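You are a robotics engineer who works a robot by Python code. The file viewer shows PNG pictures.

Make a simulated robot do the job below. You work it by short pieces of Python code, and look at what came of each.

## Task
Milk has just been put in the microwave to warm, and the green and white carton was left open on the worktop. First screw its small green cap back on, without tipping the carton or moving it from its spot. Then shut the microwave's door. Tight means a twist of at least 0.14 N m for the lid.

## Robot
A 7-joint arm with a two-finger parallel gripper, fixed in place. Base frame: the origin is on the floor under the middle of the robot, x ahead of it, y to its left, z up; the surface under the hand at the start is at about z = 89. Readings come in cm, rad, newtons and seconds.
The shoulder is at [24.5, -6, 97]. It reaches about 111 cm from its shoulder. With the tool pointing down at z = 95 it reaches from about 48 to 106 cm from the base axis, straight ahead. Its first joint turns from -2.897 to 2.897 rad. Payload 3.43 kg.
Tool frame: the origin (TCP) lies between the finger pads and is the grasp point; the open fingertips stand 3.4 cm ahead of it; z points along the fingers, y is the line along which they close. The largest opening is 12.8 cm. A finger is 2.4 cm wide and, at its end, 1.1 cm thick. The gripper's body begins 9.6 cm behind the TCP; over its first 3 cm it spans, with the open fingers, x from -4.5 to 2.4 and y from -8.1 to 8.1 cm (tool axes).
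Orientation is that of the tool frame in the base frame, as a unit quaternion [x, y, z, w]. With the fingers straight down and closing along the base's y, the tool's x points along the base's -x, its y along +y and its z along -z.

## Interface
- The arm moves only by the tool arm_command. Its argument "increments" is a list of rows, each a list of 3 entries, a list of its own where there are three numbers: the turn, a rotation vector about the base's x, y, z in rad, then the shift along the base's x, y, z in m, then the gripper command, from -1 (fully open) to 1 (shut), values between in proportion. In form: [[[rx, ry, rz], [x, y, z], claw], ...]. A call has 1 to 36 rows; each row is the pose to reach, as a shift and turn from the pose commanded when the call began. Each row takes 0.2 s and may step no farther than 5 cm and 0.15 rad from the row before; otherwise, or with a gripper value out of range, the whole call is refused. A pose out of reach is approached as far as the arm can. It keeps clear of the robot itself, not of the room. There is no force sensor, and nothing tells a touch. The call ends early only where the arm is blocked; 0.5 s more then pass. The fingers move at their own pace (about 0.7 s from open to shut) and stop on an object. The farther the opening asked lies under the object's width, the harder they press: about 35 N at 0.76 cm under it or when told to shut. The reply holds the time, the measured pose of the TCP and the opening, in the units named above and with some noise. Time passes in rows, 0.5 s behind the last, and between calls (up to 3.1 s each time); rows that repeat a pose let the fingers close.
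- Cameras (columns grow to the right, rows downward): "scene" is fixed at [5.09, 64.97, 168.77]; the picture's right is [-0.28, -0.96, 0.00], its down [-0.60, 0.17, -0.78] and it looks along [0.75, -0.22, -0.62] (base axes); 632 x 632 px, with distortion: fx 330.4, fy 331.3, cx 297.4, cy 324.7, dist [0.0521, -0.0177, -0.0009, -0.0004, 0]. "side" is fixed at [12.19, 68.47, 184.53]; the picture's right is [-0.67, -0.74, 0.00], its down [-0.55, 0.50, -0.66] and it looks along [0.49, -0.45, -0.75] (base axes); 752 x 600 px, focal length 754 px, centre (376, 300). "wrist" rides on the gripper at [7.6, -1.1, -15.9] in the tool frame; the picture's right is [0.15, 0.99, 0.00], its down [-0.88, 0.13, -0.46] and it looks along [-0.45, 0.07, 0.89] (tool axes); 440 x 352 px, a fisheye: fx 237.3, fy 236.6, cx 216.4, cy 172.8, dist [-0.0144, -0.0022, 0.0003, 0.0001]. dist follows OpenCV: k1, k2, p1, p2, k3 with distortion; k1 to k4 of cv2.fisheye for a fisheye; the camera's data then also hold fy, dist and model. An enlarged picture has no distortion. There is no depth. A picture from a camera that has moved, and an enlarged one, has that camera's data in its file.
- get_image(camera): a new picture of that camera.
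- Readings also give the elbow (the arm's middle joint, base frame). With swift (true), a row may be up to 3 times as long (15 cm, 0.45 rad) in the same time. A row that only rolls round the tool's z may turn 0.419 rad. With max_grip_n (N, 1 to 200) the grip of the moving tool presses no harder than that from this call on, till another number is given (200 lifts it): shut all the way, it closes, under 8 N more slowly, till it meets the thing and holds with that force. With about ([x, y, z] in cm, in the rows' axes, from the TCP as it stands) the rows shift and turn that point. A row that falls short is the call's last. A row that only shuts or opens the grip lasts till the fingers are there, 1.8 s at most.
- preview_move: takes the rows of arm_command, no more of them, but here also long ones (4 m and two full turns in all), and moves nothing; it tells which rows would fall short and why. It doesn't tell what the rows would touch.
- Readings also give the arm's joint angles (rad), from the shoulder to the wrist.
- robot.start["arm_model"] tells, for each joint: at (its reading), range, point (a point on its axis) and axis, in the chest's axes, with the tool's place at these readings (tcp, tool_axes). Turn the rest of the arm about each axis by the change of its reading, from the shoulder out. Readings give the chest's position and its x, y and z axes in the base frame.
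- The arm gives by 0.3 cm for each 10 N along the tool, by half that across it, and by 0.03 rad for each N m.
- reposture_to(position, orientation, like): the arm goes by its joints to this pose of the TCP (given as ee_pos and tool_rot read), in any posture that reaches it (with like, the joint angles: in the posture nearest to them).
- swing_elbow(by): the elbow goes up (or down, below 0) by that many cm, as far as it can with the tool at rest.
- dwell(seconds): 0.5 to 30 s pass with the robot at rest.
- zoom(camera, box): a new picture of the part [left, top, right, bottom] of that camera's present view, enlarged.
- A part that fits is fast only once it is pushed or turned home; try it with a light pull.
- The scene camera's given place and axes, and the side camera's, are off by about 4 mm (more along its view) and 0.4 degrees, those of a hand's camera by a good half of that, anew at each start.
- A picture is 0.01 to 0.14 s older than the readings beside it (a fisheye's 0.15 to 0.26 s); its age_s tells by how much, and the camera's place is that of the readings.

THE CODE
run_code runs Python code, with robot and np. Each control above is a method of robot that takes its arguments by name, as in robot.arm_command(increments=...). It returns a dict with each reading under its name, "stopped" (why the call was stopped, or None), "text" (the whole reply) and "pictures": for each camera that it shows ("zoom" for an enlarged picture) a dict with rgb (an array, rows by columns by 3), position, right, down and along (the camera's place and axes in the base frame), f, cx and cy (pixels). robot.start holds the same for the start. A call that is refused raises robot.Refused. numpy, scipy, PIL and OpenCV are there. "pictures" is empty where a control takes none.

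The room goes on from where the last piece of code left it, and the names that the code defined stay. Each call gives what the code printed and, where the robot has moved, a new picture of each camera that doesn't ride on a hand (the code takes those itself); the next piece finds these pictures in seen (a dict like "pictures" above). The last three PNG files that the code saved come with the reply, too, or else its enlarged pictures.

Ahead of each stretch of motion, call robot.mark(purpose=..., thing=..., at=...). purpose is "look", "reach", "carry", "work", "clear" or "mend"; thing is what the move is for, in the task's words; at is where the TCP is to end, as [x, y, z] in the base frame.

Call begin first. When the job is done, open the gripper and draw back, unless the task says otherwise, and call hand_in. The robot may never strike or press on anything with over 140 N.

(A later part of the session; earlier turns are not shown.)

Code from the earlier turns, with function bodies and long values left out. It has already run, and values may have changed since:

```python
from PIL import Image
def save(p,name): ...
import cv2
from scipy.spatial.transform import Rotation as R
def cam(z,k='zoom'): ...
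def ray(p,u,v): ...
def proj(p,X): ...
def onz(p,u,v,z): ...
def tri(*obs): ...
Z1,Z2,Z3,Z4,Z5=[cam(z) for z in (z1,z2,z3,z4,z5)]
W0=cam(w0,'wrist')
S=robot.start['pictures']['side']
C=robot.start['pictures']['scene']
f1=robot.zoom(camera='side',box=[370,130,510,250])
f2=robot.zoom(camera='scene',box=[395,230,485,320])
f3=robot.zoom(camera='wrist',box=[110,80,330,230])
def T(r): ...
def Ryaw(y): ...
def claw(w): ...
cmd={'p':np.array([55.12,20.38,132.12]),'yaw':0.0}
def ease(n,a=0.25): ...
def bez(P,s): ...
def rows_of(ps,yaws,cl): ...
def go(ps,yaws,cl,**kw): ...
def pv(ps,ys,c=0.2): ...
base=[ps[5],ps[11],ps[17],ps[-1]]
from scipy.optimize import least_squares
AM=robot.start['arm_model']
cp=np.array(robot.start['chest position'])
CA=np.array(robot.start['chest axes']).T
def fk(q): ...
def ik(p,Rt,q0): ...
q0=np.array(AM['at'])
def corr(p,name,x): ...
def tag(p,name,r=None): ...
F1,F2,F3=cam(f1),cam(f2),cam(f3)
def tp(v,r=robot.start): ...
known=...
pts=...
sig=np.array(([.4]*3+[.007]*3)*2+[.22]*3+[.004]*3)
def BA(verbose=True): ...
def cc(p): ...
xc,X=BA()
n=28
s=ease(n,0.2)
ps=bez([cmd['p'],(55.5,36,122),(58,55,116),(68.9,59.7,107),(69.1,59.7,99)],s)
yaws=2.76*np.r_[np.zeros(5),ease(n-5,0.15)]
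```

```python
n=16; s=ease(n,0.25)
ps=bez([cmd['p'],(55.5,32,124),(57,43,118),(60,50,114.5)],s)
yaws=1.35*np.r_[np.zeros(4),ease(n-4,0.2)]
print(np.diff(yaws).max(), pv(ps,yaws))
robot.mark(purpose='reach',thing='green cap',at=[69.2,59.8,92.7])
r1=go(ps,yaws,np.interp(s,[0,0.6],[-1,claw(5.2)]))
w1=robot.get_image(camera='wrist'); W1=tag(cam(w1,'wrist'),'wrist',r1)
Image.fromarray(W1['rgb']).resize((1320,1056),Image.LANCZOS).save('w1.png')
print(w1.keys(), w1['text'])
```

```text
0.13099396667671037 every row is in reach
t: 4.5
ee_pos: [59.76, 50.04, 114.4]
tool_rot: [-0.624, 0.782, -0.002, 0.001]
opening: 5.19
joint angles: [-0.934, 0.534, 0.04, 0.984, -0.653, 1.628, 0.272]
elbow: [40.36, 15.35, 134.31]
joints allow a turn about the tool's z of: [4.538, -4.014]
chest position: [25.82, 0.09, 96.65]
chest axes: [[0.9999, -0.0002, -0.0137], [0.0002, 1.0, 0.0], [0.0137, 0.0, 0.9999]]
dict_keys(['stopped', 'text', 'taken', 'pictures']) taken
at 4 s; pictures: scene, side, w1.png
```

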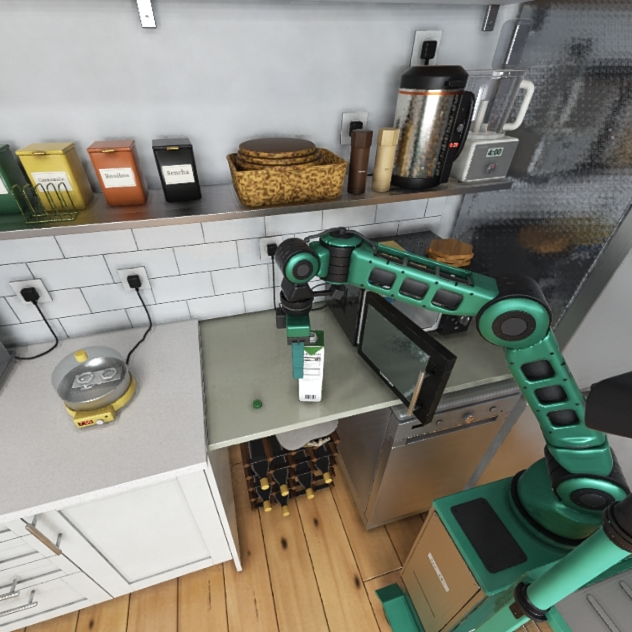

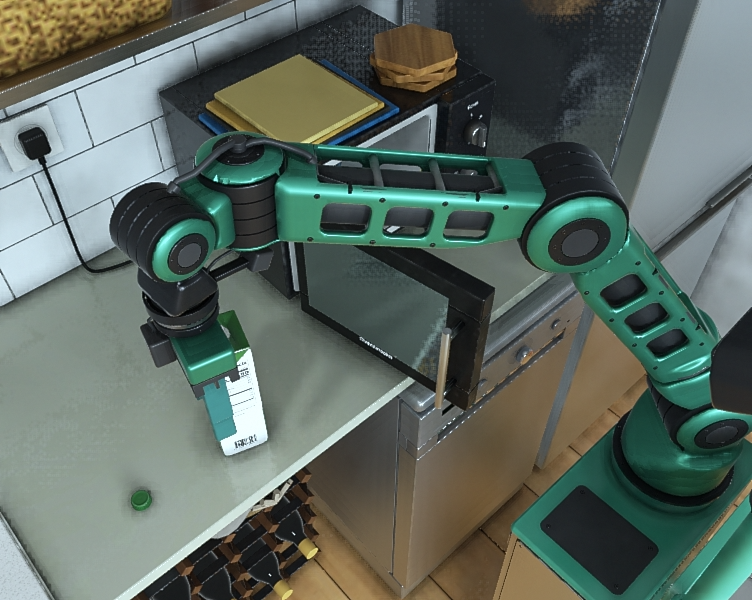

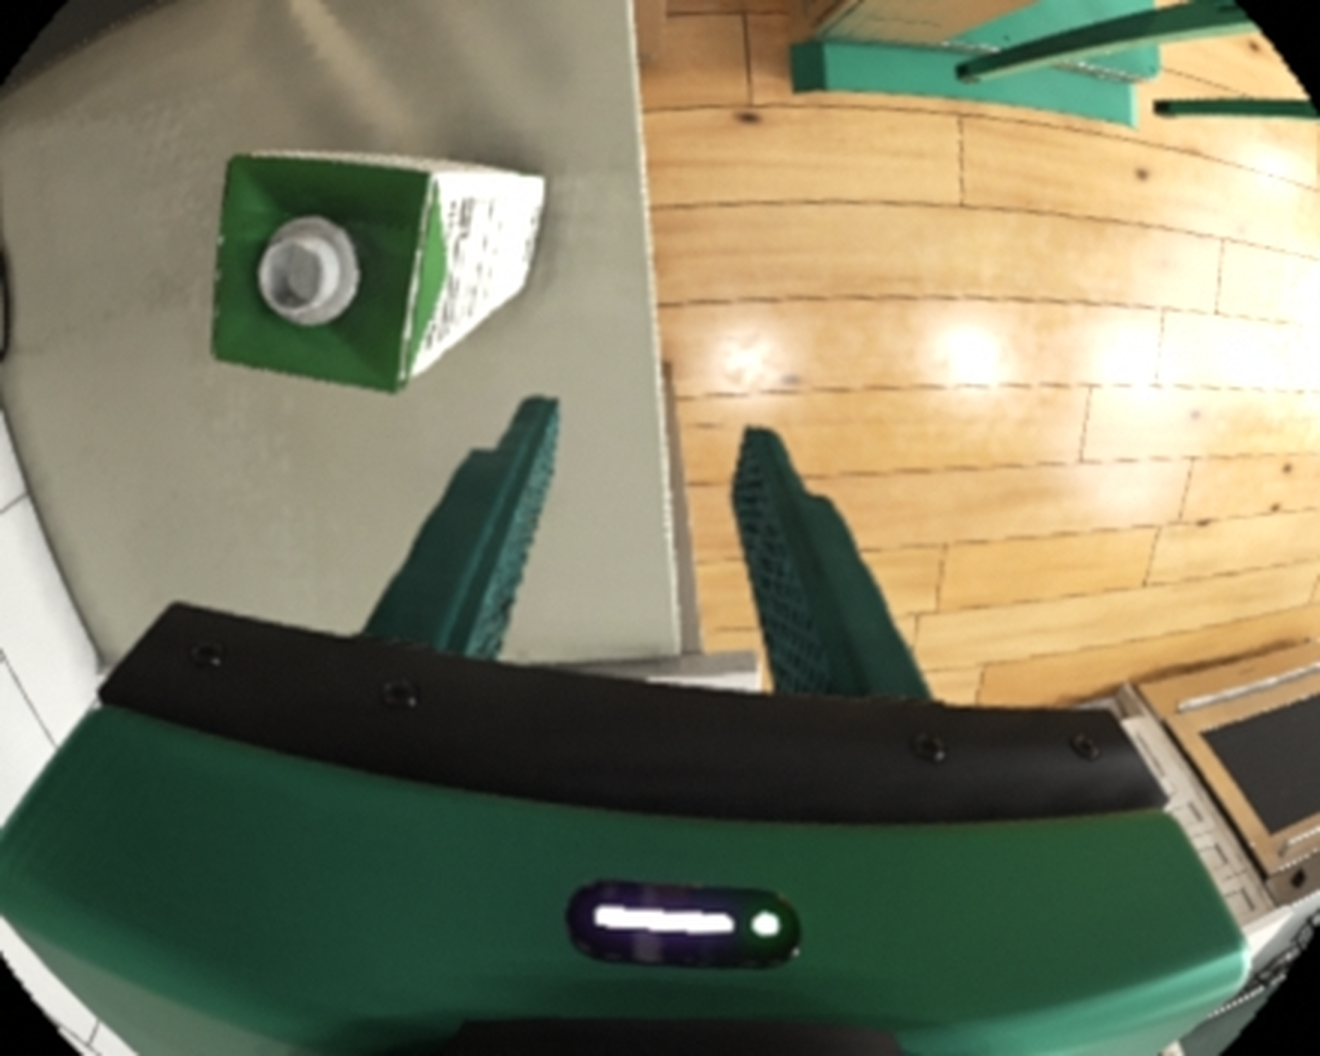

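```python
g1=robot.zoom(camera='wrist',box=[60,40,160,140]); G1=tag(cam(g1),'wrist',r1); Image.fromarray(G1['rgb']).resize((880,880),Image.LANCZOS).save('g1.png')
g2=robot.zoom(camera='side',box=[450,130,752,470]); G2=tag(cam(g2),'side'); save(G2,'g2.png')
g3=robot.zoom(camera='scene',box=[265,310,345,390]); G3=tag(cam(g3),'scene'); save(G3,'g3.png')
for p in (G1,G2,G3): print({a:b for a,b in p.items() if a not in('rgb','Rt')},p['rgb'].shape)
print(fk(np.array(r1['joint angles'])))
```

```text
{'position': array([ 59.13,  42.35, 130.51]), 'right': array([-1.  ,  0.08, -0.  ]), 'down': array([0.07, 0.89, 0.45]), 'along': array([ 0.04,  0.45, -0.89]), 'f': 656.6, 'cx': 600.0, 'cy': 522.1, 'age_s': 0.209, 'name': 'wrist'} (440, 440, 3)
{'position': array([ 12.19,  68.47, 184.53]), 'right': array([-0.67, -0.74,  0.  ]), 'down': array([-0.55,  0.5 , -0.66]), 'along': array([ 0.49, -0.45, -0.75]), 'f': 1330.0, 'cx': 88.5, 'cy': 300.0, 'age_s': 0.038, 'name': 'side'} (600, 752, 3)
{'position': array([  5.09,  64.97, 168.77]), 'right': array([-0.28, -0.96,  0.  ]), 'down': array([-0.6 ,  0.17, -0.78]), 'along': array([ 0.75, -0.22, -0.62]), 'f': 2612.0, 'cx': 255.7, 'cy': 116.7, 'age_s': 0.033, 'name': 'scene'} (632, 632, 3)
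(array([ 58.21,  50.16, 115.34]), array([[-0.22, -0.98,  0.02],
       [-0.98,  0.22, -0.  ],
       [-0.  , -0.02, -1.  ]]), array([[ 24.49,  -5.91,  82.02],
       [ 24.48,  -5.91,  97.02],
       [ 28.62,  -0.32, 108.78],
       [ 40.27,  15.7 , 134.14],
       [ 58.24,  41.6 , 139.96],
       [ 57.81,  50.21, 140.43],
       [ 57.92,  50.19, 133.44]]))
at 4 s; pictures: g1.png, g2.png, g3.png
```

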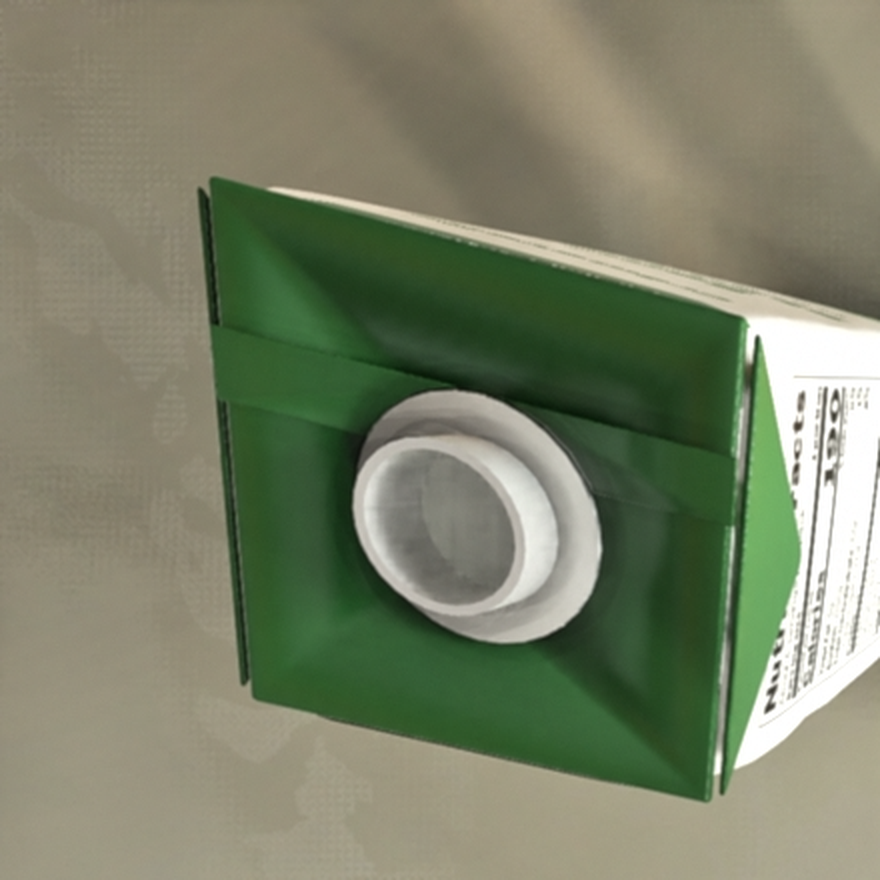

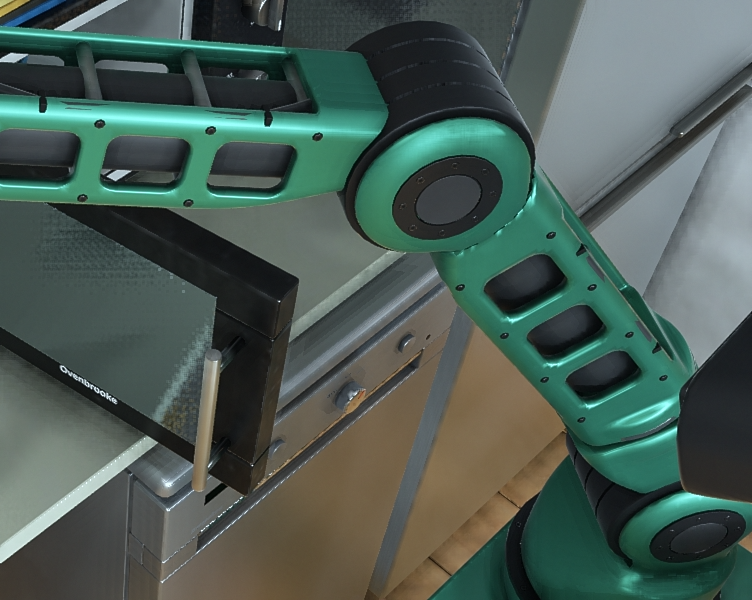

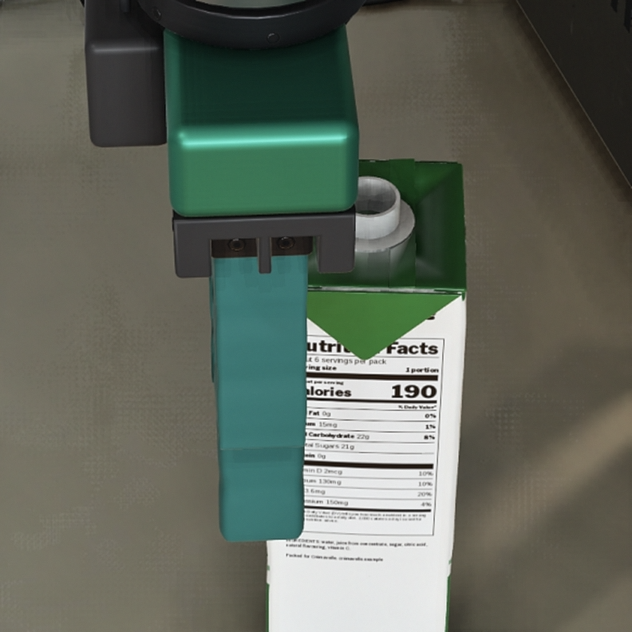

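```python
def h(u): return (u+.5)/2-.5
for n_,uv in {'BR':(212,178),'FR':(745,319),'FL':(711,800),'BL':(253,699),'spout':(439,525),'tip':(801,556)}.items():
    pts[n_].append((G1,h(uv[0]),h(uv[1]),1.5))
xc,X=BA()
# align model with readings
_fk=fk
Rc=R.from_rotvec([0,0.0137,0]).as_matrix()
def fk(q):
    a,b,P=_fk(q); return Rc@a,Rc@b,P@Rc.T
print(fk(q0)[0],fk(np.array(r1['joint angles']))[0],fk(np.array(r1['joint angles']))[2][3], r1['elbow'])
def fk(q):
    a,b,P=_fk(q); o=np.array([24.5,-6,97]); return Rc@a,Rc@b,P
def simik(q,ps,ys,W=np.ones(7)):
    q=np.array(q,float); out=[]
    for p,y in zip(ps,ys):
        for it in range(6):
            a,b,_=fk(q); e=np.r_[np.array(p)-a,R.from_matrix(Ryaw(y).as_matrix()@b.T).as_rotvec()]
            J=np.zeros((6,7))
            for i in range(7):
                d=q.copy(); d[i]+=1e-5; a2,b2,_=fk(d); J[:,i]=np.r_[a2-a,R.from_matrix(b2@b.T).as_rotvec()]/1e-5
            q=q+W*(np.linalg.pinv(J*W)@e)*(0.5 if it<2 else 1)
        out.append(q.copy())
    return np.array(out)
Q=simik(q0,ps,yaws); print(Q[-1],r1['joint angles'])
def doorclr(q):
    P=fk(q)[2]; a,b=P[1],P[3]
    D=np.array([[x,y,115.2] for x in np.linspace(48.6,60,12) for y in (14.8,17.3)]+[[50.6,21.7,111.4]])
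    def sd(a,b):
        t=np.clip((D-a)@(b-a)/((b-a)@(b-a)),0,1); return np.linalg.norm(D-a-t[:,None]*(b-a),axis=1).min()
    return round(min(sd(a,b),sd(b,P[4])),1)
def ik5(p,y,j5,q0):
    Rt=Ryaw(y)
    def f(q):
        a,b,_=fk(q); return np.r_[a-p,30*R.from_matrix(b@Rt.as_matrix().T).as_rotvec(),3*(q[4]-j5)]
    s=least_squares(f,q0); return s.x,round(np.linalg.norm(s.fun),2)
q1=np.array(r1['joint angles'])
for p in [(69.2,59.8,99),(69.2,59.8,92.7),(69.5,43.3,114.5),(69.5,43.3,118)]:
    for j5 in (-1.0,-0.7,-0.35,0,0.35,0.7,1.0):
        q,e=ik5(np.array(p),1.35,j5,q1); print(p,q,e,doorclr(q))
```

```text
cam/sig [ 0.14 -0.22 -0.46 -0.43  0.24  0.69  0.76 -0.33  0.26  0.6  -0.09  1.9
 -0.38  0.02  0.53 -0.13  0.08  0.21]
res [-0.65 -0.3   0.43  0.58 -0.47 -0.12  0.75 -0.5  -0.63 -0.03  0.08  0.12
 -0.54 -0.12  0.95 -0.15  0.62  0.48  0.69 -0.47 -0.19 -0.08 -0.65  0.12
 -0.01 -0.35  0.06  0.74  0.48  0.9   0.66  0.27  0.16  0.16 -0.41  0.44
 -1.13  0.13  0.22 -0.35  0.28 -0.33  0.27 -0.35 -0.18  0.21 -0.01  0.07
 -0.42  0.3   0.26 -0.37  0.1  -0.13  0.26  0.22  0.12 -0.03 -0.12  0.13
  0.1   0.19 -0.39 -0.27  0.07 -0.21 -0.11 -0.01 -0.03 -0.05 -0.6  -0.08
 -0.14 -0.24  0.06  0.02  0.02  0.03 -0.05 -0.18 -0.73 -0.46 -0.71  0.35]
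cap [69.06 59.81 89.8 ] [0.28 0.13 0.47]
spout [ 69.1   43.39 112.32] [0.16 0.06 0.24]
FL [ 66.96  47.52 111.09] [0.11 0.07 0.21]
FR [ 64.97  41.32 111.14] [0.11 0.06 0.22]
BL [ 73.17  45.52 111.21] [0.2  0.07 0.26]
BR [ 71.09  39.34 111.28] [0.24 0.09 0.34]
tip [ 65.8   44.49 108.  ] [0.11 0.06 0.23]
d_in [ 49.17  14.75 115.22] [0.09 0.11 0.28]
d_out [ 48.6   17.27 115.19] [0.09 0.1  0.26]
h_top [ 50.54  21.65 111.39] [0.1  0.09 0.26]
wt_corner [ 59.11 -26.99  90.14] [0.58 1.21 1.24]
[ 55.15  20.5  132.1 ] [ 59.79  50.16 114.53] [ 42.1   15.7  133.58] [40.36, 15.35, 134.31]
[-0.9   0.55  0.08  0.96 -0.76  1.65  0.38] [-0.934, 0.534, 0.04, 0.984, -0.653, 1.628, 0.272]
(69.2, 59.8, 99) [-0.88  1.16  0.29  0.2  -0.93  1.92  0.54] 0.24 3.9
(69.2, 59.8, 99) [-0.91  0.99  0.03  0.53 -0.7   1.63  0.28] 0.0 5.0
(69.2, 59.8, 99) [-0.96  0.91 -0.03  0.68 -0.35  1.54 -0.05] 0.0 6.9
(69.2, 59.8, 99) [-1.    0.89 -0.01  0.72  0.    1.52 -0.36] 0.0 8.2
(69.2, 59.8, 99) [-1.03  0.91 -0.    0.68  0.35  1.54 -0.67] 0.0 9.0
(69.2, 59.8, 99) [-1.08  0.99 -0.06  0.53  0.7   1.63 -1.  ] 0.0 10.1
(69.2, 59.8, 99) [-1.11  1.17 -0.31  0.2   0.93  1.92 -1.27] 0.24 10.1
(69.2, 59.8, 92.7) [-0.92  1.05 -0.08  0.55 -1.    1.5   0.53] 0.0 4.6
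(69.2, 59.8, 92.7) [-0.97  0.96 -0.14  0.74 -0.7   1.4   0.23] 0.0 6.3
(69.2, 59.8, 92.7) [-0.99  0.91 -0.1   0.84 -0.35  1.38 -0.07] 0.0 7.5
(69.2, 59.8, 92.7) [-1.    0.89 -0.01  0.87  0.    1.37 -0.36] 0.0 8.1
(69.2, 59.8, 92.7) [-1.    0.91  0.07  0.84  0.35  1.38 -0.65] 0.0 8.3
(69.2, 59.8, 92.7) [-1.02  0.96  0.12  0.74  0.7   1.4  -0.96] 0.0 8.8
(69.2, 59.8, 92.7) [-1.07  1.05  0.05  0.55  1.    1.5  -1.25] 0.0 10.1
(69.5, 43.3, 114.5) [-0.64  0.63  0.24  0.85 -1.    1.75  0.48] 0.0 12.1
(69.5, 43.3, 114.5) [-0.73  0.55  0.07  0.96 -0.7   1.64  0.14] 0.0 14.7
(69.5, 43.3, 114.5) [-0.81  0.5   0.    1.03 -0.35  1.6  -0.19] 0.0 16.3
(69.5, 43.3, 114.5) [-0.86  0.49 -0.02  1.05  0.    1.59 -0.51] 0.0 17.0
(69.5, 43.3, 114.5) [-0.92  0.51 -0.04  1.03  0.35  1.6  -0.82] 0.0 16.8
(69.5, 43.3, 114.5) [-0.99  0.55 -0.11  0.96  0.7   1.64 -1.15] 0.0 16.1
(69.5, 43.3, 114.5) [-1.08  0.63 -0.28  0.85  1.    1.75 -1.49] 0.0 14.9
(69.5, 43.3, 118) [-0.56  0.72  0.56  0.67 -1.    2.01  0.6 ] 0.0 9.5
(69.5, 43.3, 118) [-0.67  0.59  0.23  0.82 -0.7   1.79  0.2 ] 0.0 13.4
(69.5, 43.3, 118) [-0.77  0.53  0.07  0.91 -0.35  1.71 -0.17] 0.0 15.5
(69.5, 43.3, 118) [-0.86  0.51 -0.02  0.93 -0.    1.69 -0.51] 0.0 16.4
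(69.5, 43.3, 118) [-0.95  0.53 -0.11  0.91  0.35  1.71 -0.84] 0.0 16.4
(69.5, 43.3, 118) [-1.05  0.59 -0.27  0.82  0.7   1.78 -1.21] 0.0 15.5
(69.5, 43.3, 118) [-1.15  0.72 -0.59  0.67  1.    2.01 -1.61] 0.0 13.8
at 4 s; pictures: none, as the robot has not moved
```

```python
from matplotlib.path import Path as MP
```

```text
Traceback (most recent call last):
  File "code12", line 2, in <module>
    from matplotlib.path import Path as MP
ModuleNotFoundError: No module named 'matplotlib'
at 4 s; pictures: none, as the robot has not moved
```

```python
CC=np.array([69.07,43.42]); ca=np.arctan2(45.52-47.52,73.17-66.96)
def cartclr(Pw):
    d=Pw[:,:2]-CC; c,s_=np.cos(ca),np.sin(ca)
    l=np.c_[d@[c,s_],d@[-s_,c]]
    e=np.c_[np.maximum(np.abs(l)-3.4,0),np.maximum(Pw[:,2]-111.3,0)]
    sp=np.hypot(np.maximum(np.hypot(*d.T)-1.2,0),np.maximum(Pw[:,2]-112.4,0))
    return round(min(np.linalg.norm(e,axis=1).min(),sp.min()),1)
def box(x,y,z): return np.array([[a,b,c] for a in np.linspace(*x,4) for b in np.linspace(*y,9) for c in np.linspace(*z,8)])
def hand(w): return np.r_[box((-1.2,1.2),(-w/2-1.8,w/2+1.8),(-9.6,3.6)),box((-5.5,2.6),(-8.2,8.2),(-18,-9.6)),box((5,10.5),(-3.5,1.5),(-20,-14.5))]
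def report(Q,w):
    for q in Q:
        a,b,_=fk(q); print(a,'tilt',round(float(np.arccos(-b[2,2])),2),q,'door',doorclr(q),'carton',cartclr(a+hand(w)@b.T))
qt,e=ik5(np.array([69.0,59.8,97.5]),2.76,0.5,q1+[0,0,0,0,1,0,-2.4]); print(qt,e)
report([q1+(qt-q1)*t for t in np.linspace(0,1,11)],5.2)
```

```text
[-1.04  0.92  0.02  0.7   0.5   1.51 -2.21] 0.0
[ 59.79  50.16 114.53] tilt 0.01 [-0.93  0.53  0.04  0.98 -0.65  1.63  0.27] door 16.2 carton 3.0
[ 60.82  51.75 113.07] tilt 0.01 [-0.94  0.57  0.04  0.96 -0.54  1.62  0.02] door 15.2 carton 3.1
[ 61.87  53.24 111.55] tilt 0.02 [-0.96  0.61  0.04  0.93 -0.42  1.6  -0.22] door 14.2 carton 4.6
[ 62.91  54.59 109.97] tilt 0.03 [-0.97  0.65  0.03  0.9  -0.31  1.59 -0.47] door 13.2 carton 6.4
[ 63.93  55.81 108.32] tilt 0.03 [-0.98  0.69  0.03  0.87 -0.19  1.58 -0.72] door 12.4 carton 7.4
[ 64.93  56.87 106.62] tilt 0.03 [-0.99  0.73  0.03  0.84 -0.08  1.57 -0.97] door 11.6 carton 7.7
[ 65.88  57.79 104.86] tilt 0.03 [-1.    0.77  0.03  0.81  0.04  1.56 -1.22] door 10.9 carton 6.8
[ 66.78  58.54 103.07] tilt 0.03 [-1.01  0.8   0.03  0.78  0.15  1.55 -1.46] door 10.1 carton 5.3
[ 67.61  59.12 101.24] tilt 0.02 [-1.02  0.84  0.03  0.75  0.27  1.53 -1.71] door 9.6 carton 3.9
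[68.35 59.55 99.38] tilt 0.01 [-1.03  0.88  0.02  0.73  0.38  1.52 -1.96] door 9.3 carton 3.4
[69.  59.8 97.5] tilt 0.01 [-1.04  0.92  0.02  0.7   0.5   1.51 -2.21] door 9.2 carton 3.8
at 4 s; pictures: none, as the robot has not moved
```

```python
robot.mark(purpose='reach',thing='green cap',at=[69.0,59.8,92.7])
r2=robot.reposture_to(position=[69.0,59.8,97.5],orientation=[float(a) for a in Ryaw(2.76).as_quat()],like=[float(a) for a in qt])
cmd['p']=np.array([69.0,59.8,97.5]); cmd['yaw']=2.76
print(r2['text'])
def zoomat(camname,Xw,half,r=None,fn=None,up=1):
    base={'side':S,'scene':C}.get(camname) or cam(robot.get_image(camera='wrist'),'wrist')
    u,v=proj(corr(tag(dict(base),camname,r),camname,xc),Xw)[0]
    z=robot.zoom(camera=camname,box=[int(u-half),int(v-half),int(u-half)+2*half,int(v-half)+2*half]); p=tag(cam(z),camname,r)
    if fn:
        im=Image.fromarray(p['rgb']); im.resize((im.width*up,im.height*up),Image.LANCZOS).save(fn)
    return p
H1=zoomat('wrist',[69,59.8,92],45,r2,'h1.png',2)
H2=zoomat('side',[69,59.8,92.5],50,None,'h2.png')
H3=zoomat('scene',[69,59.8,92.5],40,None,'h3.png')
```

```text
t: 8.4
ee_pos: [69.01, 59.94, 97.53]
tool_rot: [0.982, -0.191, -0.002, 0.001]
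opening: 5.19
joint angles: [-1.045, 0.937, 0.016, 0.665, 0.548, 1.529, -2.251]
elbow: [44.04, 27.78, 120.66]
chest position: [25.82, 0.09, 96.65]
chest axes: [[0.9999, -0.0002, -0.0137], [0.0002, 1.0, -0.0001], [0.0137, 0.0001, 0.9999]]
at 8 s; pictures: scene, side, h1.png, h2.png, h3.png
```

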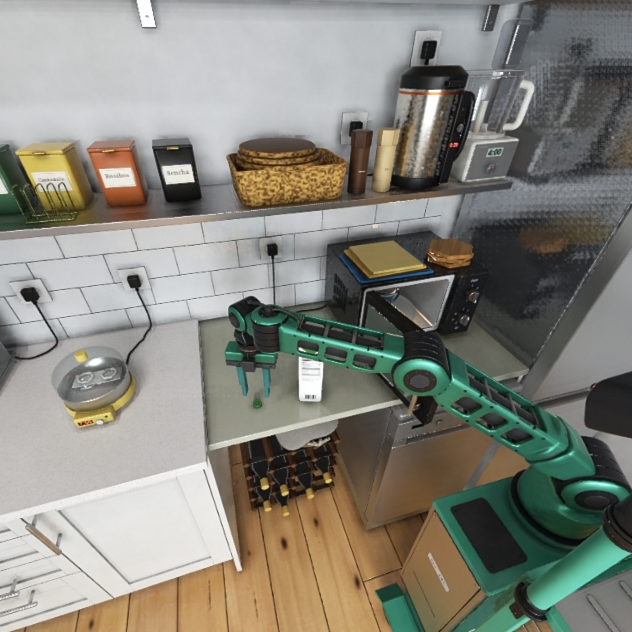

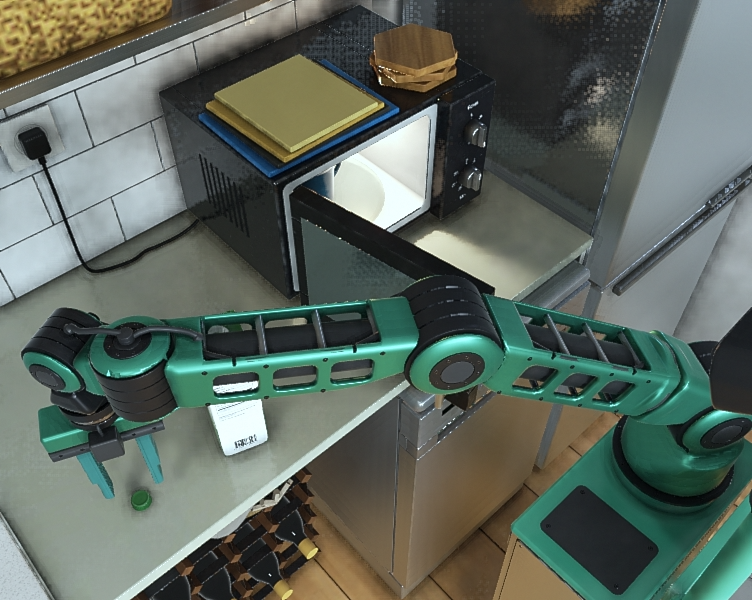

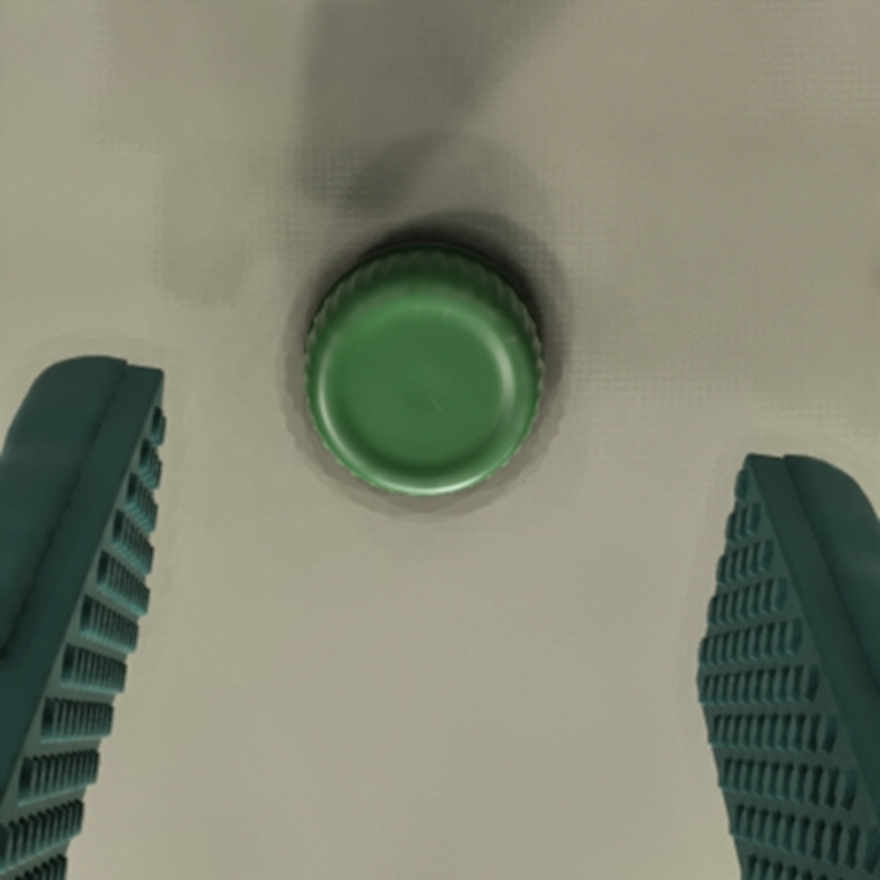

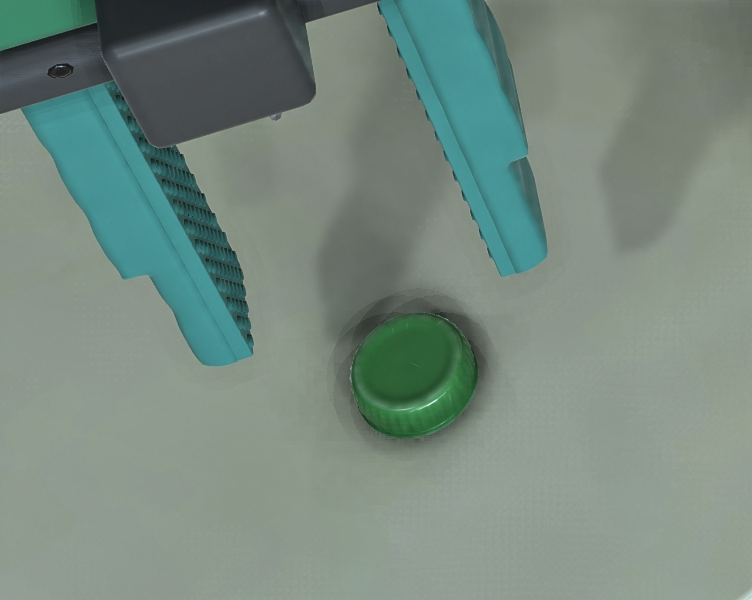

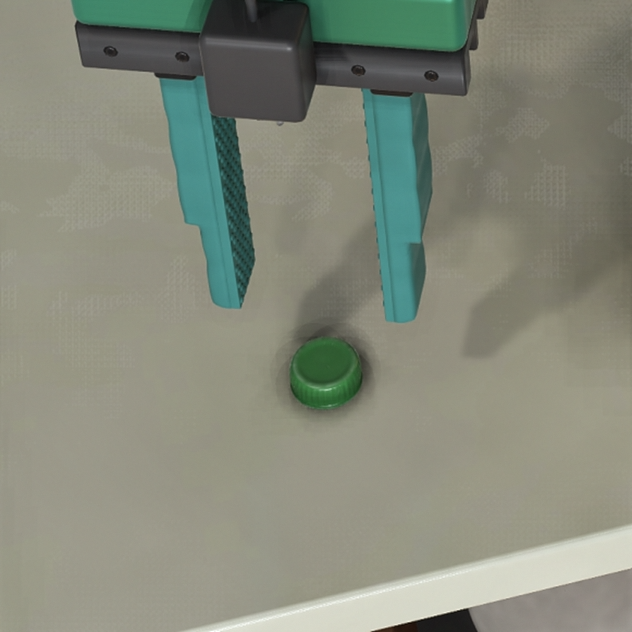

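```python
yy=2.595+0.07
known+=[(H1,h(163),h(370),tp([1.2,-yy,3.4],r2),2),(H1,h(748),h(455),tp([1.2,yy,3.4],r2),2),(H1,h(699),h(670),tp([-1.2,yy,3.4],r2),4),
 (H2,252,356,tp([-1.2,-yy,3.4],r2),2),(H2,502,276,tp([-1.2,yy,3.4],r2),2),
 (H3,240,307,tp([-1.2,-yy,3.4],r2),1.5),(H3,255,260,tp([1.2,-yy,3.4],r2),2.5),(H3,386,320,tp([-1.2,yy,3.4],r2),1.5)]
pts['cap']=[(Z3,316,287,2),(Z4,318,302,2),(H1,h(422),h(386),1.5),(H2,406,360,2),(H3,326,361,2)]
pts['scratch']=[(Z3,325,293,1.5),(H1,h(435),h(403),1),(H2,414,364,1.5)]
xc,X=BA()
def capmask(p):
    a=p['rgb'].astype(int); r_,g,b=a[...,0],a[...,1],a[...,2]
    m=((g-r_>14)&(g-b>14)&((g-b)>0.16*g)).astype(np.uint8)
    return m
def outline(p,seed):
    m=cv2.morphologyEx(capmask(p),cv2.MORPH_CLOSE,np.ones((5,5),np.uint8))
    n_,lab=cv2.connectedComponents(m); m=(lab==lab[int(seed[1]),int(seed[0])]).astype(np.uint8)
    c=max(cv2.findContours(m,cv2.RETR_EXTERNAL,cv2.CHAIN_APPROX_NONE)[0],key=len)
    return cv2.convexHull(c)[:,0].astype(float)
th=np.linspace(0,2*np.pi,120,endpoint=False)
def capmodel(c,r,hh,fil=0.22,Rm=np.eye(3)):
    rings=[(r,0),(r,hh-fil),(r-fil*(1-.707),hh-fil*(1-.707)),(r-fil,hh)]
    return np.concatenate([np.c_[a*np.cos(th),a*np.sin(th),np.full(120,z)] for a,z in rings])@Rm.T+c
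dirs=np.c_[np.cos(th[::5]),np.sin(th[::5])]
obs=[(H1,outline(H1,(211,192))),(H2,outline(H2,(406,360))),(H3,outline(H3,(326,361))),(Z3,outline(Z3,(316,287))),(Z4,outline(Z4,(318,302)))]
def f(v): return np.concatenate([((proj(cc(p),capmodel(v[:3],v[3],v[4]))@dirs.T).max(0)-(o@dirs.T).max(0)-0.5) for p,o in obs])
sol=least_squares(f,[69,59.8,88.8,1.4,1.2],loss='soft_l1'); print(sol.x,np.abs(sol.fun).reshape(5,-1).mean(1))
```

```text
cam/sig [-0.26 -0.25  0.3   0.02  0.18  0.67  0.35 -0.49  1.01  1.14 -0.02  2.
 -0.78 -0.1   0.51  0.23  0.4  -0.58]
res [-0.77 -0.5   0.26  0.33 -0.29 -0.15  0.88 -0.61 -0.72 -0.31 -0.08 -0.19
 -0.47 -0.07  0.95 -0.14  0.97 -0.44  1.18 -1.49  0.33 -0.36  0.   -0.22
  0.02 -0.16 -0.43  0.04 -0.73  2.51  0.38 -0.82 -1.17  0.64  0.46  0.64
  0.31 -1.11 -0.58  0.09 -0.01  0.22 -0.27  0.16  0.39 -0.04 -0.01 -0.28
 -0.55 -0.08  0.83  0.32  0.24  0.2  -0.52  0.55 -0.76  0.22  0.49 -0.19
  0.11 -0.11  0.52 -0.4   0.05  0.29 -0.11  0.28 -0.31  0.44  0.33 -0.31
  0.01 -0.05  0.23  0.17  0.18  0.   -0.12  0.15  0.41  0.2  -0.11 -0.13
 -0.12  0.09 -0.1  -0.01 -0.03 -0.04 -0.55 -0.07 -0.13 -0.22  0.21  0.06
  0.06  0.12 -0.05 -0.35 -0.37 -0.4  -0.53  0.53 -0.36 -0.32  0.04 -0.
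  0.3   0.35]
cap [69.1  60.08 89.89] [0.03 0.03 0.07]
spout [ 69.22  43.48 112.24] [0.13 0.05 0.16]
FL [ 67.06  47.62 111.01] [0.09 0.05 0.13]
FR [ 65.09  41.39 111.02] [0.08 0.05 0.15]
BL [ 73.3   45.63 111.13] [0.15 0.05 0.17]
BR [ 71.27  39.4  111.14] [0.19 0.08 0.24]
tip [ 65.91  44.58 107.87] [0.08 0.04 0.14]
d_in [ 49.24  14.65 114.97] [0.09 0.1  0.26]
d_out [ 48.66  17.19 114.96] [0.09 0.09 0.25]
h_top [ 50.59  21.6  111.16] [0.1  0.09 0.25]
wt_corner [ 59.49 -27.72  89.18] [0.56 1.18 1.21]
scratch [68.87 60.   89.87] [0.03 0.03 0.07]
[69.   60.12 88.8   1.32  1.16] [2.19 0.86 0.44 0.9  0.53]
at 8 s; pictures: none, as the robot has not moved
```

```python
q2=np.array(r2['joint angles'])
s=ease(8,0.4); tgt=np.array([69.04,60.0,92.42])
ps=bez([cmd['p'],(69.04,60.0,95.5),tgt],s)
report(simik(q2,ps,[2.76]*8)[[3,7]],4.4)
r3=go(ps,2.76,claw(4.2))
I1=zoomat('wrist',[69.05,60.1,89.6],37,r3,'i1.png',2)
I2=zoomat('side',[69,60.1,90],50,None,'i2.png')
I3=zoomat('scene',[69,60.1,90],30,None,'i3.png')
```

```text
[69.03 59.96 94.96] tilt 0.01 [-1.03  0.94  0.06  0.73  0.58  1.45 -2.26] door 9.1 carton 4.0
[69.04 60.   92.42] tilt 0.01 [-1.01  0.94  0.11  0.78  0.59  1.39 -2.27] door 8.6 carton 4.0
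t: 10.4
ee_pos: [69.04, 60.01, 92.33]
tool_rot: [0.982, -0.191, -0.002, 0.001]
opening: 4.19
joint angles: [-1.016, 0.949, 0.11, 0.764, 0.604, 1.398, -2.276]
elbow: [44.95, 27.84, 120.17]
joints allow a turn about the tool's z of: [2.443, -2.269]
chest position: [25.82, 0.09, 96.64]
chest axes: [[0.9999, -0.0001, -0.0137], [0.0001, 1.0, -0.0001], [0.0137, 0.0001, 0.9999]]
at 10 s; pictures: scene, side, i1.png, i2.png, i3.png
```

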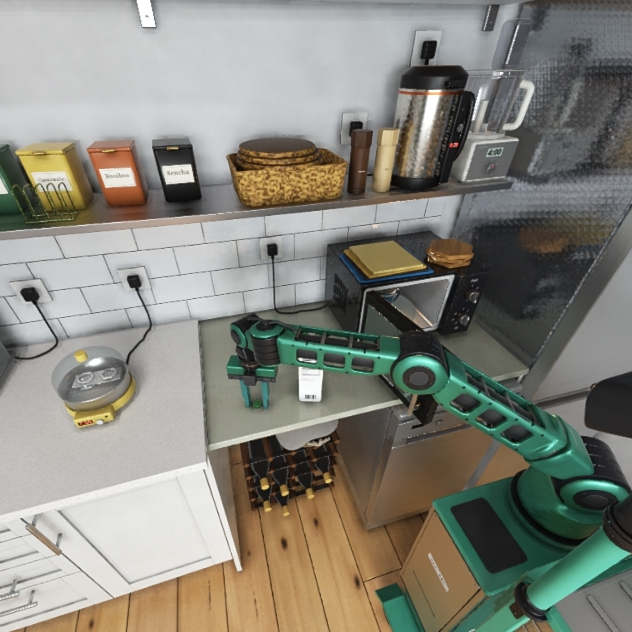

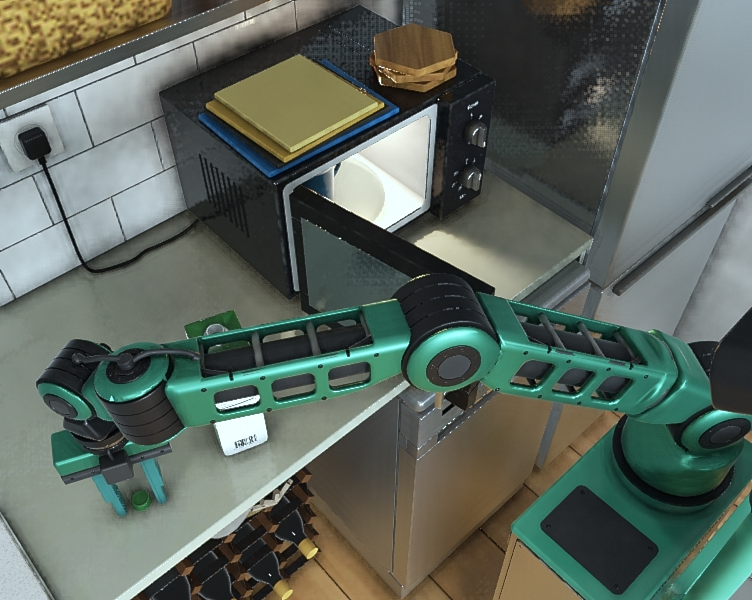

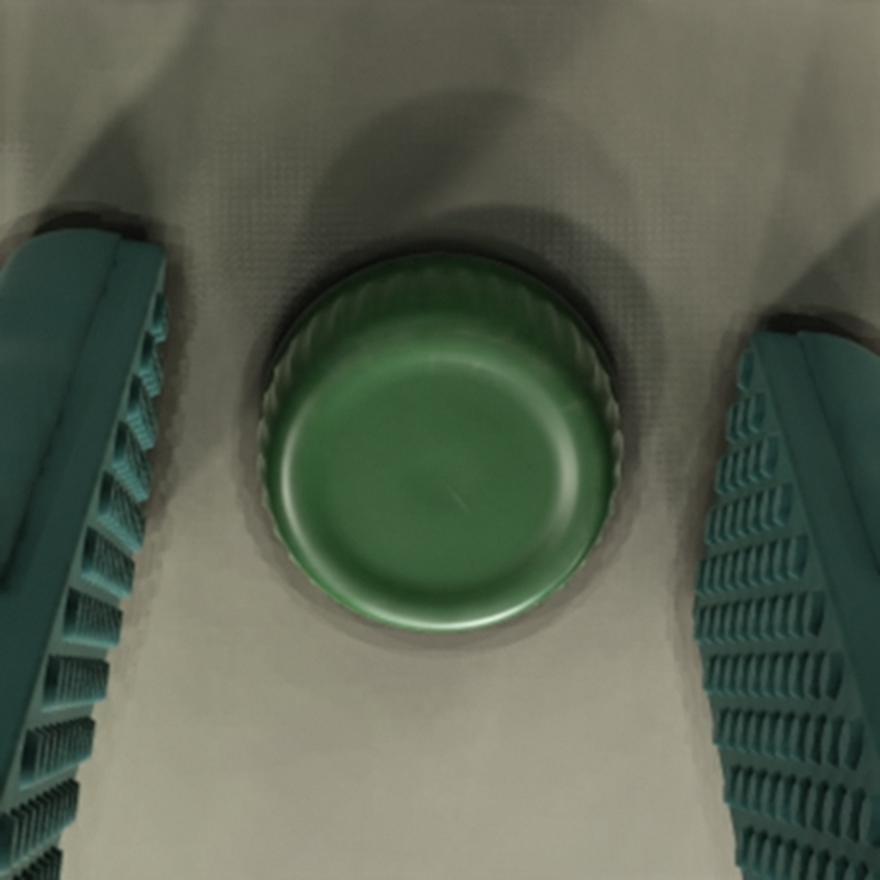

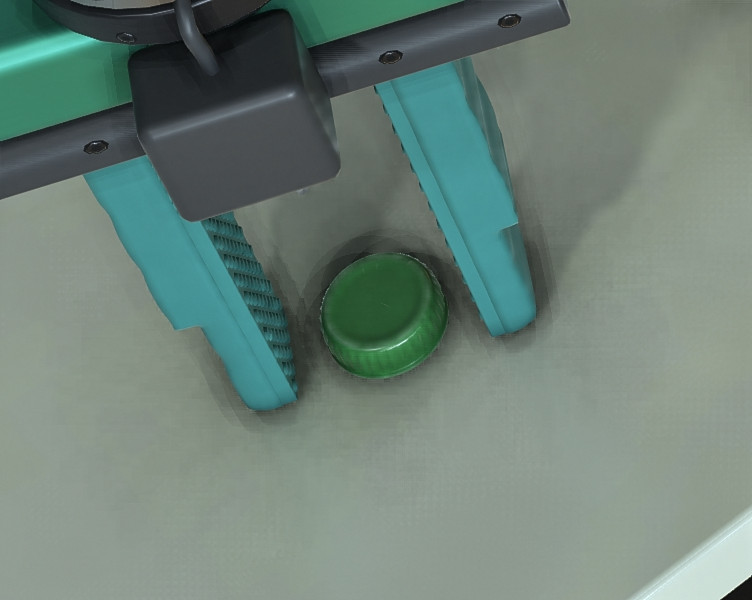

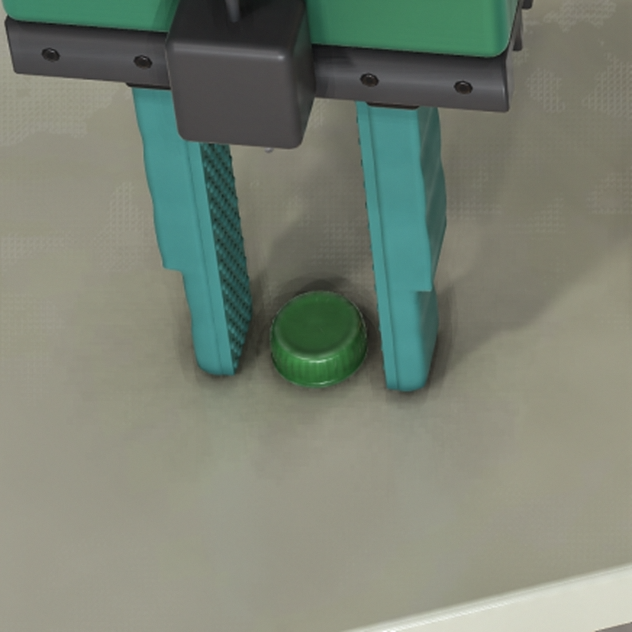

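```python
q3=np.array(r3['joint angles'])
yy=2.095+0.07
known+=[(I1,h(166),h(247),tp([1.2,-yy,3.4],r3),2),(I1,h(752),h(332),tp([1.2,yy,3.4],r3),2),
 (I2,296,400,tp([-1.2,-yy,3.4],r3),2),(I2,494,336,tp([-1.2,yy,3.4],r3),2),
 (I3,234,373,tp([-1.2,-yy,3.4],r3),2),(I3,389,389,tp([-1.2,yy,3.4],r3),2)]
pts['scratch']+=[(I1,h(458),h(497),2),(I2,385,305,1.5)]
pts['cap']+=[(I1,h(432),h(478),2.5),(I2,376,300,2),(I3,318,322,2)]
xc,X=BA(False); print({k:v for k,v in X.items()})
p3,R3=T(r3); print('cap top in tool',R3.inv().apply(X['cap']-p3))
n=24; s=ease(n,0.2)
ps=bez([cmd['p'],(68.5,59.5,103),(63,55,111),(64.5,50,122),(69.2,43.5,118.5)],s)
yaws=2.76+(3.6-2.76)*np.r_[np.zeros(10),ease(n-10,0.3)]
Q=simik(q3,ps,yaws); report(Q[1::2],2.8); print(pv(ps,yaws))
ys=np.arange(3.6,-2.6,-0.2)
Q2=simik(Q[-1],[(69.2,43.5,114.7)]*len(ys),ys)
for y,q in zip(ys[::2],Q2[::2]): print(round(y,1),q,doorclr(q))
```

```text
{'cap': array([69.09, 60.06, 89.92]), 'spout': array([ 69.17,  43.47, 112.28]), 'FL': array([ 67.  ,  47.61, 111.05]), 'FR': array([ 65.03,  41.38, 111.07]), 'BL': array([ 73.26,  45.63, 111.17]), 'BR': array([ 71.22,  39.4 , 111.18]), 'tip': array([ 65.87,  44.57, 107.91]), 'd_in': array([ 49.26,  14.64, 114.96]), 'd_out': array([ 48.67,  17.18, 114.95]), 'h_top': array([ 50.61,  21.58, 111.13]), 'wt_corner': array([ 59.79, -28.31,  88.69]), 'scratch': array([68.87, 59.97, 89.88])}
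cap top in tool [ 0.04 -0.07  2.4 ]
[68.96 59.93 93.51] tilt 0.01 [-1.02  0.94  0.1   0.76  0.6   1.41 -2.28] door 8.9 carton 3.9
[68.61 59.61 96.31] tilt 0.01 [-1.04  0.92  0.06  0.73  0.59  1.47 -2.28] door 9.4 carton 3.5
[67.95 58.94 99.63] tilt 0.01 [-1.06  0.88  0.02  0.72  0.58  1.53 -2.27] door 10.0 carton 2.7
[ 67.18  58.01 102.88] tilt 0.01 [-1.07  0.84 -0.02  0.72  0.57  1.58 -2.27] door 10.9 carton 2.1
[ 66.43  56.85 106.05] tilt 0.01 [-1.08  0.8  -0.05  0.72  0.56  1.62 -2.28] door 11.8 carton 4.5
[ 65.8   55.46 109.16] tilt 0.01 [-1.09  0.75 -0.08  0.73  0.53  1.66 -2.31] door 12.8 carton 4.5
[ 65.4   53.82 112.18] tilt 0.01 [-1.08  0.7  -0.1   0.75  0.45  1.7  -2.39] door 13.7 carton 2.9
[ 65.36  51.88 115.04] tilt 0.01 [-1.07  0.65 -0.11  0.77  0.36  1.73 -2.48] door 14.4 carton 1.1
[ 65.86  49.54 117.52] tilt 0.01 [-1.03  0.61 -0.11  0.78  0.28  1.75 -2.58] door 15.0 carton 2.6
[ 67.11  46.73 119.  ] tilt 0.01 [-0.98  0.56 -0.09  0.82  0.2   1.75 -2.7 ] door 15.6 carton 3.0
[ 68.6   44.34 118.87] tilt 0.01 [-0.92  0.53 -0.06  0.89  0.13  1.72 -2.8 ] door 16.2 carton 2.9
[ 69.2  43.5 118.5] tilt 0.01 [-0.9   0.51 -0.05  0.92  0.1   1.7  -2.85] door 16.5 carton 2.5
every row is in reach
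3.6 [-0.89  0.49 -0.03  1.05  0.11  1.6  -2.85] 17.1
3.2 [-0.92  0.5  -0.04  1.03  0.31  1.6  -2.62] 17.0
2.8 [-0.96  0.52 -0.07  1.    0.5   1.62 -2.4 ] 16.7
2.4 [-1.    0.55 -0.11  0.96  0.68  1.64 -2.17] 16.2
2.0 [-1.04  0.58 -0.18  0.91  0.84  1.69 -1.95] 15.6
1.6 [-1.08  0.63 -0.27  0.85  0.98  1.75 -1.71] 15.1
1.2 [-1.12  0.67 -0.39  0.8   1.08  1.83 -1.45] 14.6
0.8 [-1.16  0.72 -0.51  0.76  1.15  1.92 -1.16] 14.2
0.4 [-1.18  0.76 -0.63  0.74  1.19  2.01 -0.86] 13.8
-0.0 [-1.2   0.79 -0.75  0.72  1.22  2.11 -0.54] 13.4
-0.4 [-1.22  0.83 -0.87  0.71  1.24  2.2  -0.21] 13.1
-0.8 [-1.23  0.86 -0.97  0.7   1.24  2.29  0.13] 12.9
-1.2 [-1.24  0.9  -1.08  0.7   1.25  2.38  0.47] 12.7
-1.6 [-1.24  0.93 -1.18  0.7   1.24  2.47  0.81] 12.6
-2.0 [-1.25  0.96 -1.29  0.71  1.23  2.55  1.16] 12.5
-2.4 [-1.25  0.99 -1.39  0.72  1.22  2.64  1.5 ] 12.4
at 10 s; pictures: scene, side
```

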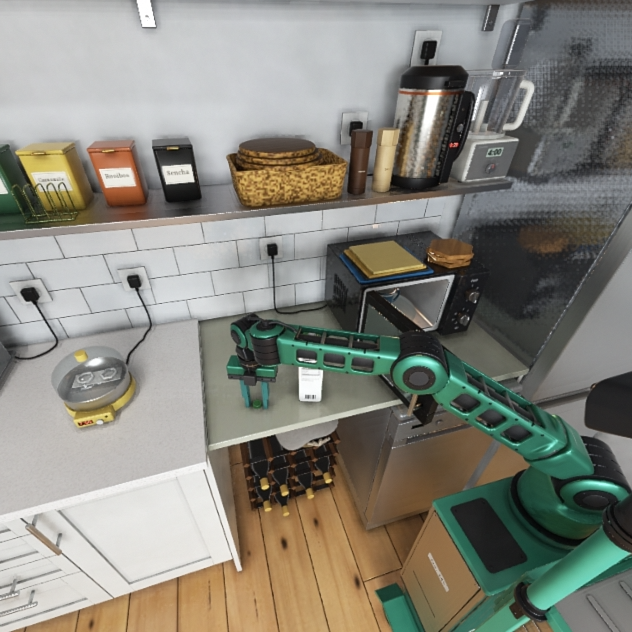

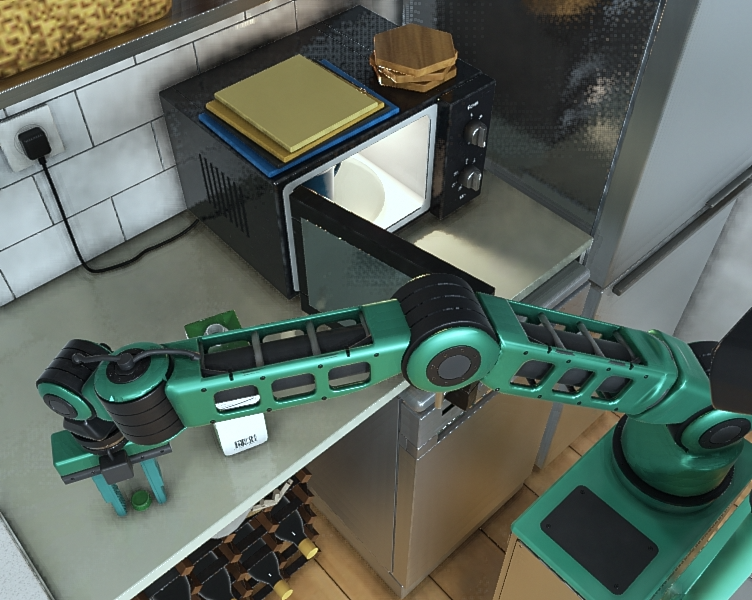

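```python
n=26; s=ease(n,0.2)
psC=bez([cmd['p'],(69,60.8,103),(61,57,112),(63,51.5,124.5),(69.17,43.47,118.5)],s)
yC=2.76+(4.2-2.76)*np.r_[np.zeros(9),ease(n-9,0.25)]
Q=simik(q3,psC,yC); report(Q[1::2],2.8); print(np.diff(yC).max(),pv(psC,yC))
ys=list(np.arange(4.2,-2.3,-0.4))
print(pv(list(psC[3::3])+[psC[-1]]+[(69.17,43.47,114.7)]*len(ys),list(yC[3::3])+[4.2]+ys))
```

```text
[69.01 60.06 93.44] tilt 0.01 [-1.02  0.94  0.09  0.75  0.6   1.42 -2.28] door 8.9 carton 4.1
[68.7  60.07 96.11] tilt 0.01 [-1.04  0.93  0.04  0.7   0.58  1.48 -2.27] door 9.4 carton 4.0
[67.96 59.8  99.44] tilt 0.01 [-1.07  0.91 -0.    0.67  0.56  1.55 -2.26] door 10.0 carton 3.5
[ 67.02  59.22 102.71] tilt 0.01 [-1.08  0.88 -0.04  0.65  0.55  1.61 -2.25] door 10.7 carton 3.2
[ 66.04  58.37 105.92] tilt 0.01 [-1.1   0.84 -0.08  0.64  0.53  1.66 -2.25] door 11.5 carton 4.9
[ 65.16  57.26 109.08] tilt 0.01 [-1.1   0.8  -0.09  0.66  0.45  1.7  -2.33] door 12.3 carton 6.3
[ 64.49  55.86 112.17] tilt 0.01 [-1.09  0.74 -0.1   0.68  0.35  1.73 -2.44] door 13.1 carton 5.1
[ 64.19  54.11 115.13] tilt 0.01 [-1.07  0.69 -0.09  0.69  0.25  1.76 -2.56] door 13.7 carton 3.6
[ 64.43  51.9  117.77] tilt 0.01 [-1.03  0.65 -0.07  0.71  0.14  1.78 -2.69] door 14.2 carton 3.3
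[ 65.45  49.17 119.57] tilt 0.01 [-0.97  0.6  -0.03  0.75  0.04  1.79 -2.83] door 14.7 carton 4.3
[ 67.15  46.26 119.83] tilt 0.01 [-0.9   0.55  0.01  0.82 -0.07  1.76 -2.97] door 15.3 carton 3.8
[ 68.63  44.18 118.98] tilt 0.01 [-0.83  0.52  0.03  0.89 -0.17  1.73 -3.1 ] door 15.8 carton 3.0
[ 69.17  43.47 118.5 ] tilt 0.01 [-0.81  0.52  0.04  0.91 -0.21  1.71 -3.14] door 16.0 carton 2.5
0.10329949266556326 every row is in reach
every row is in reach
at 10 s; pictures: scene, side
```

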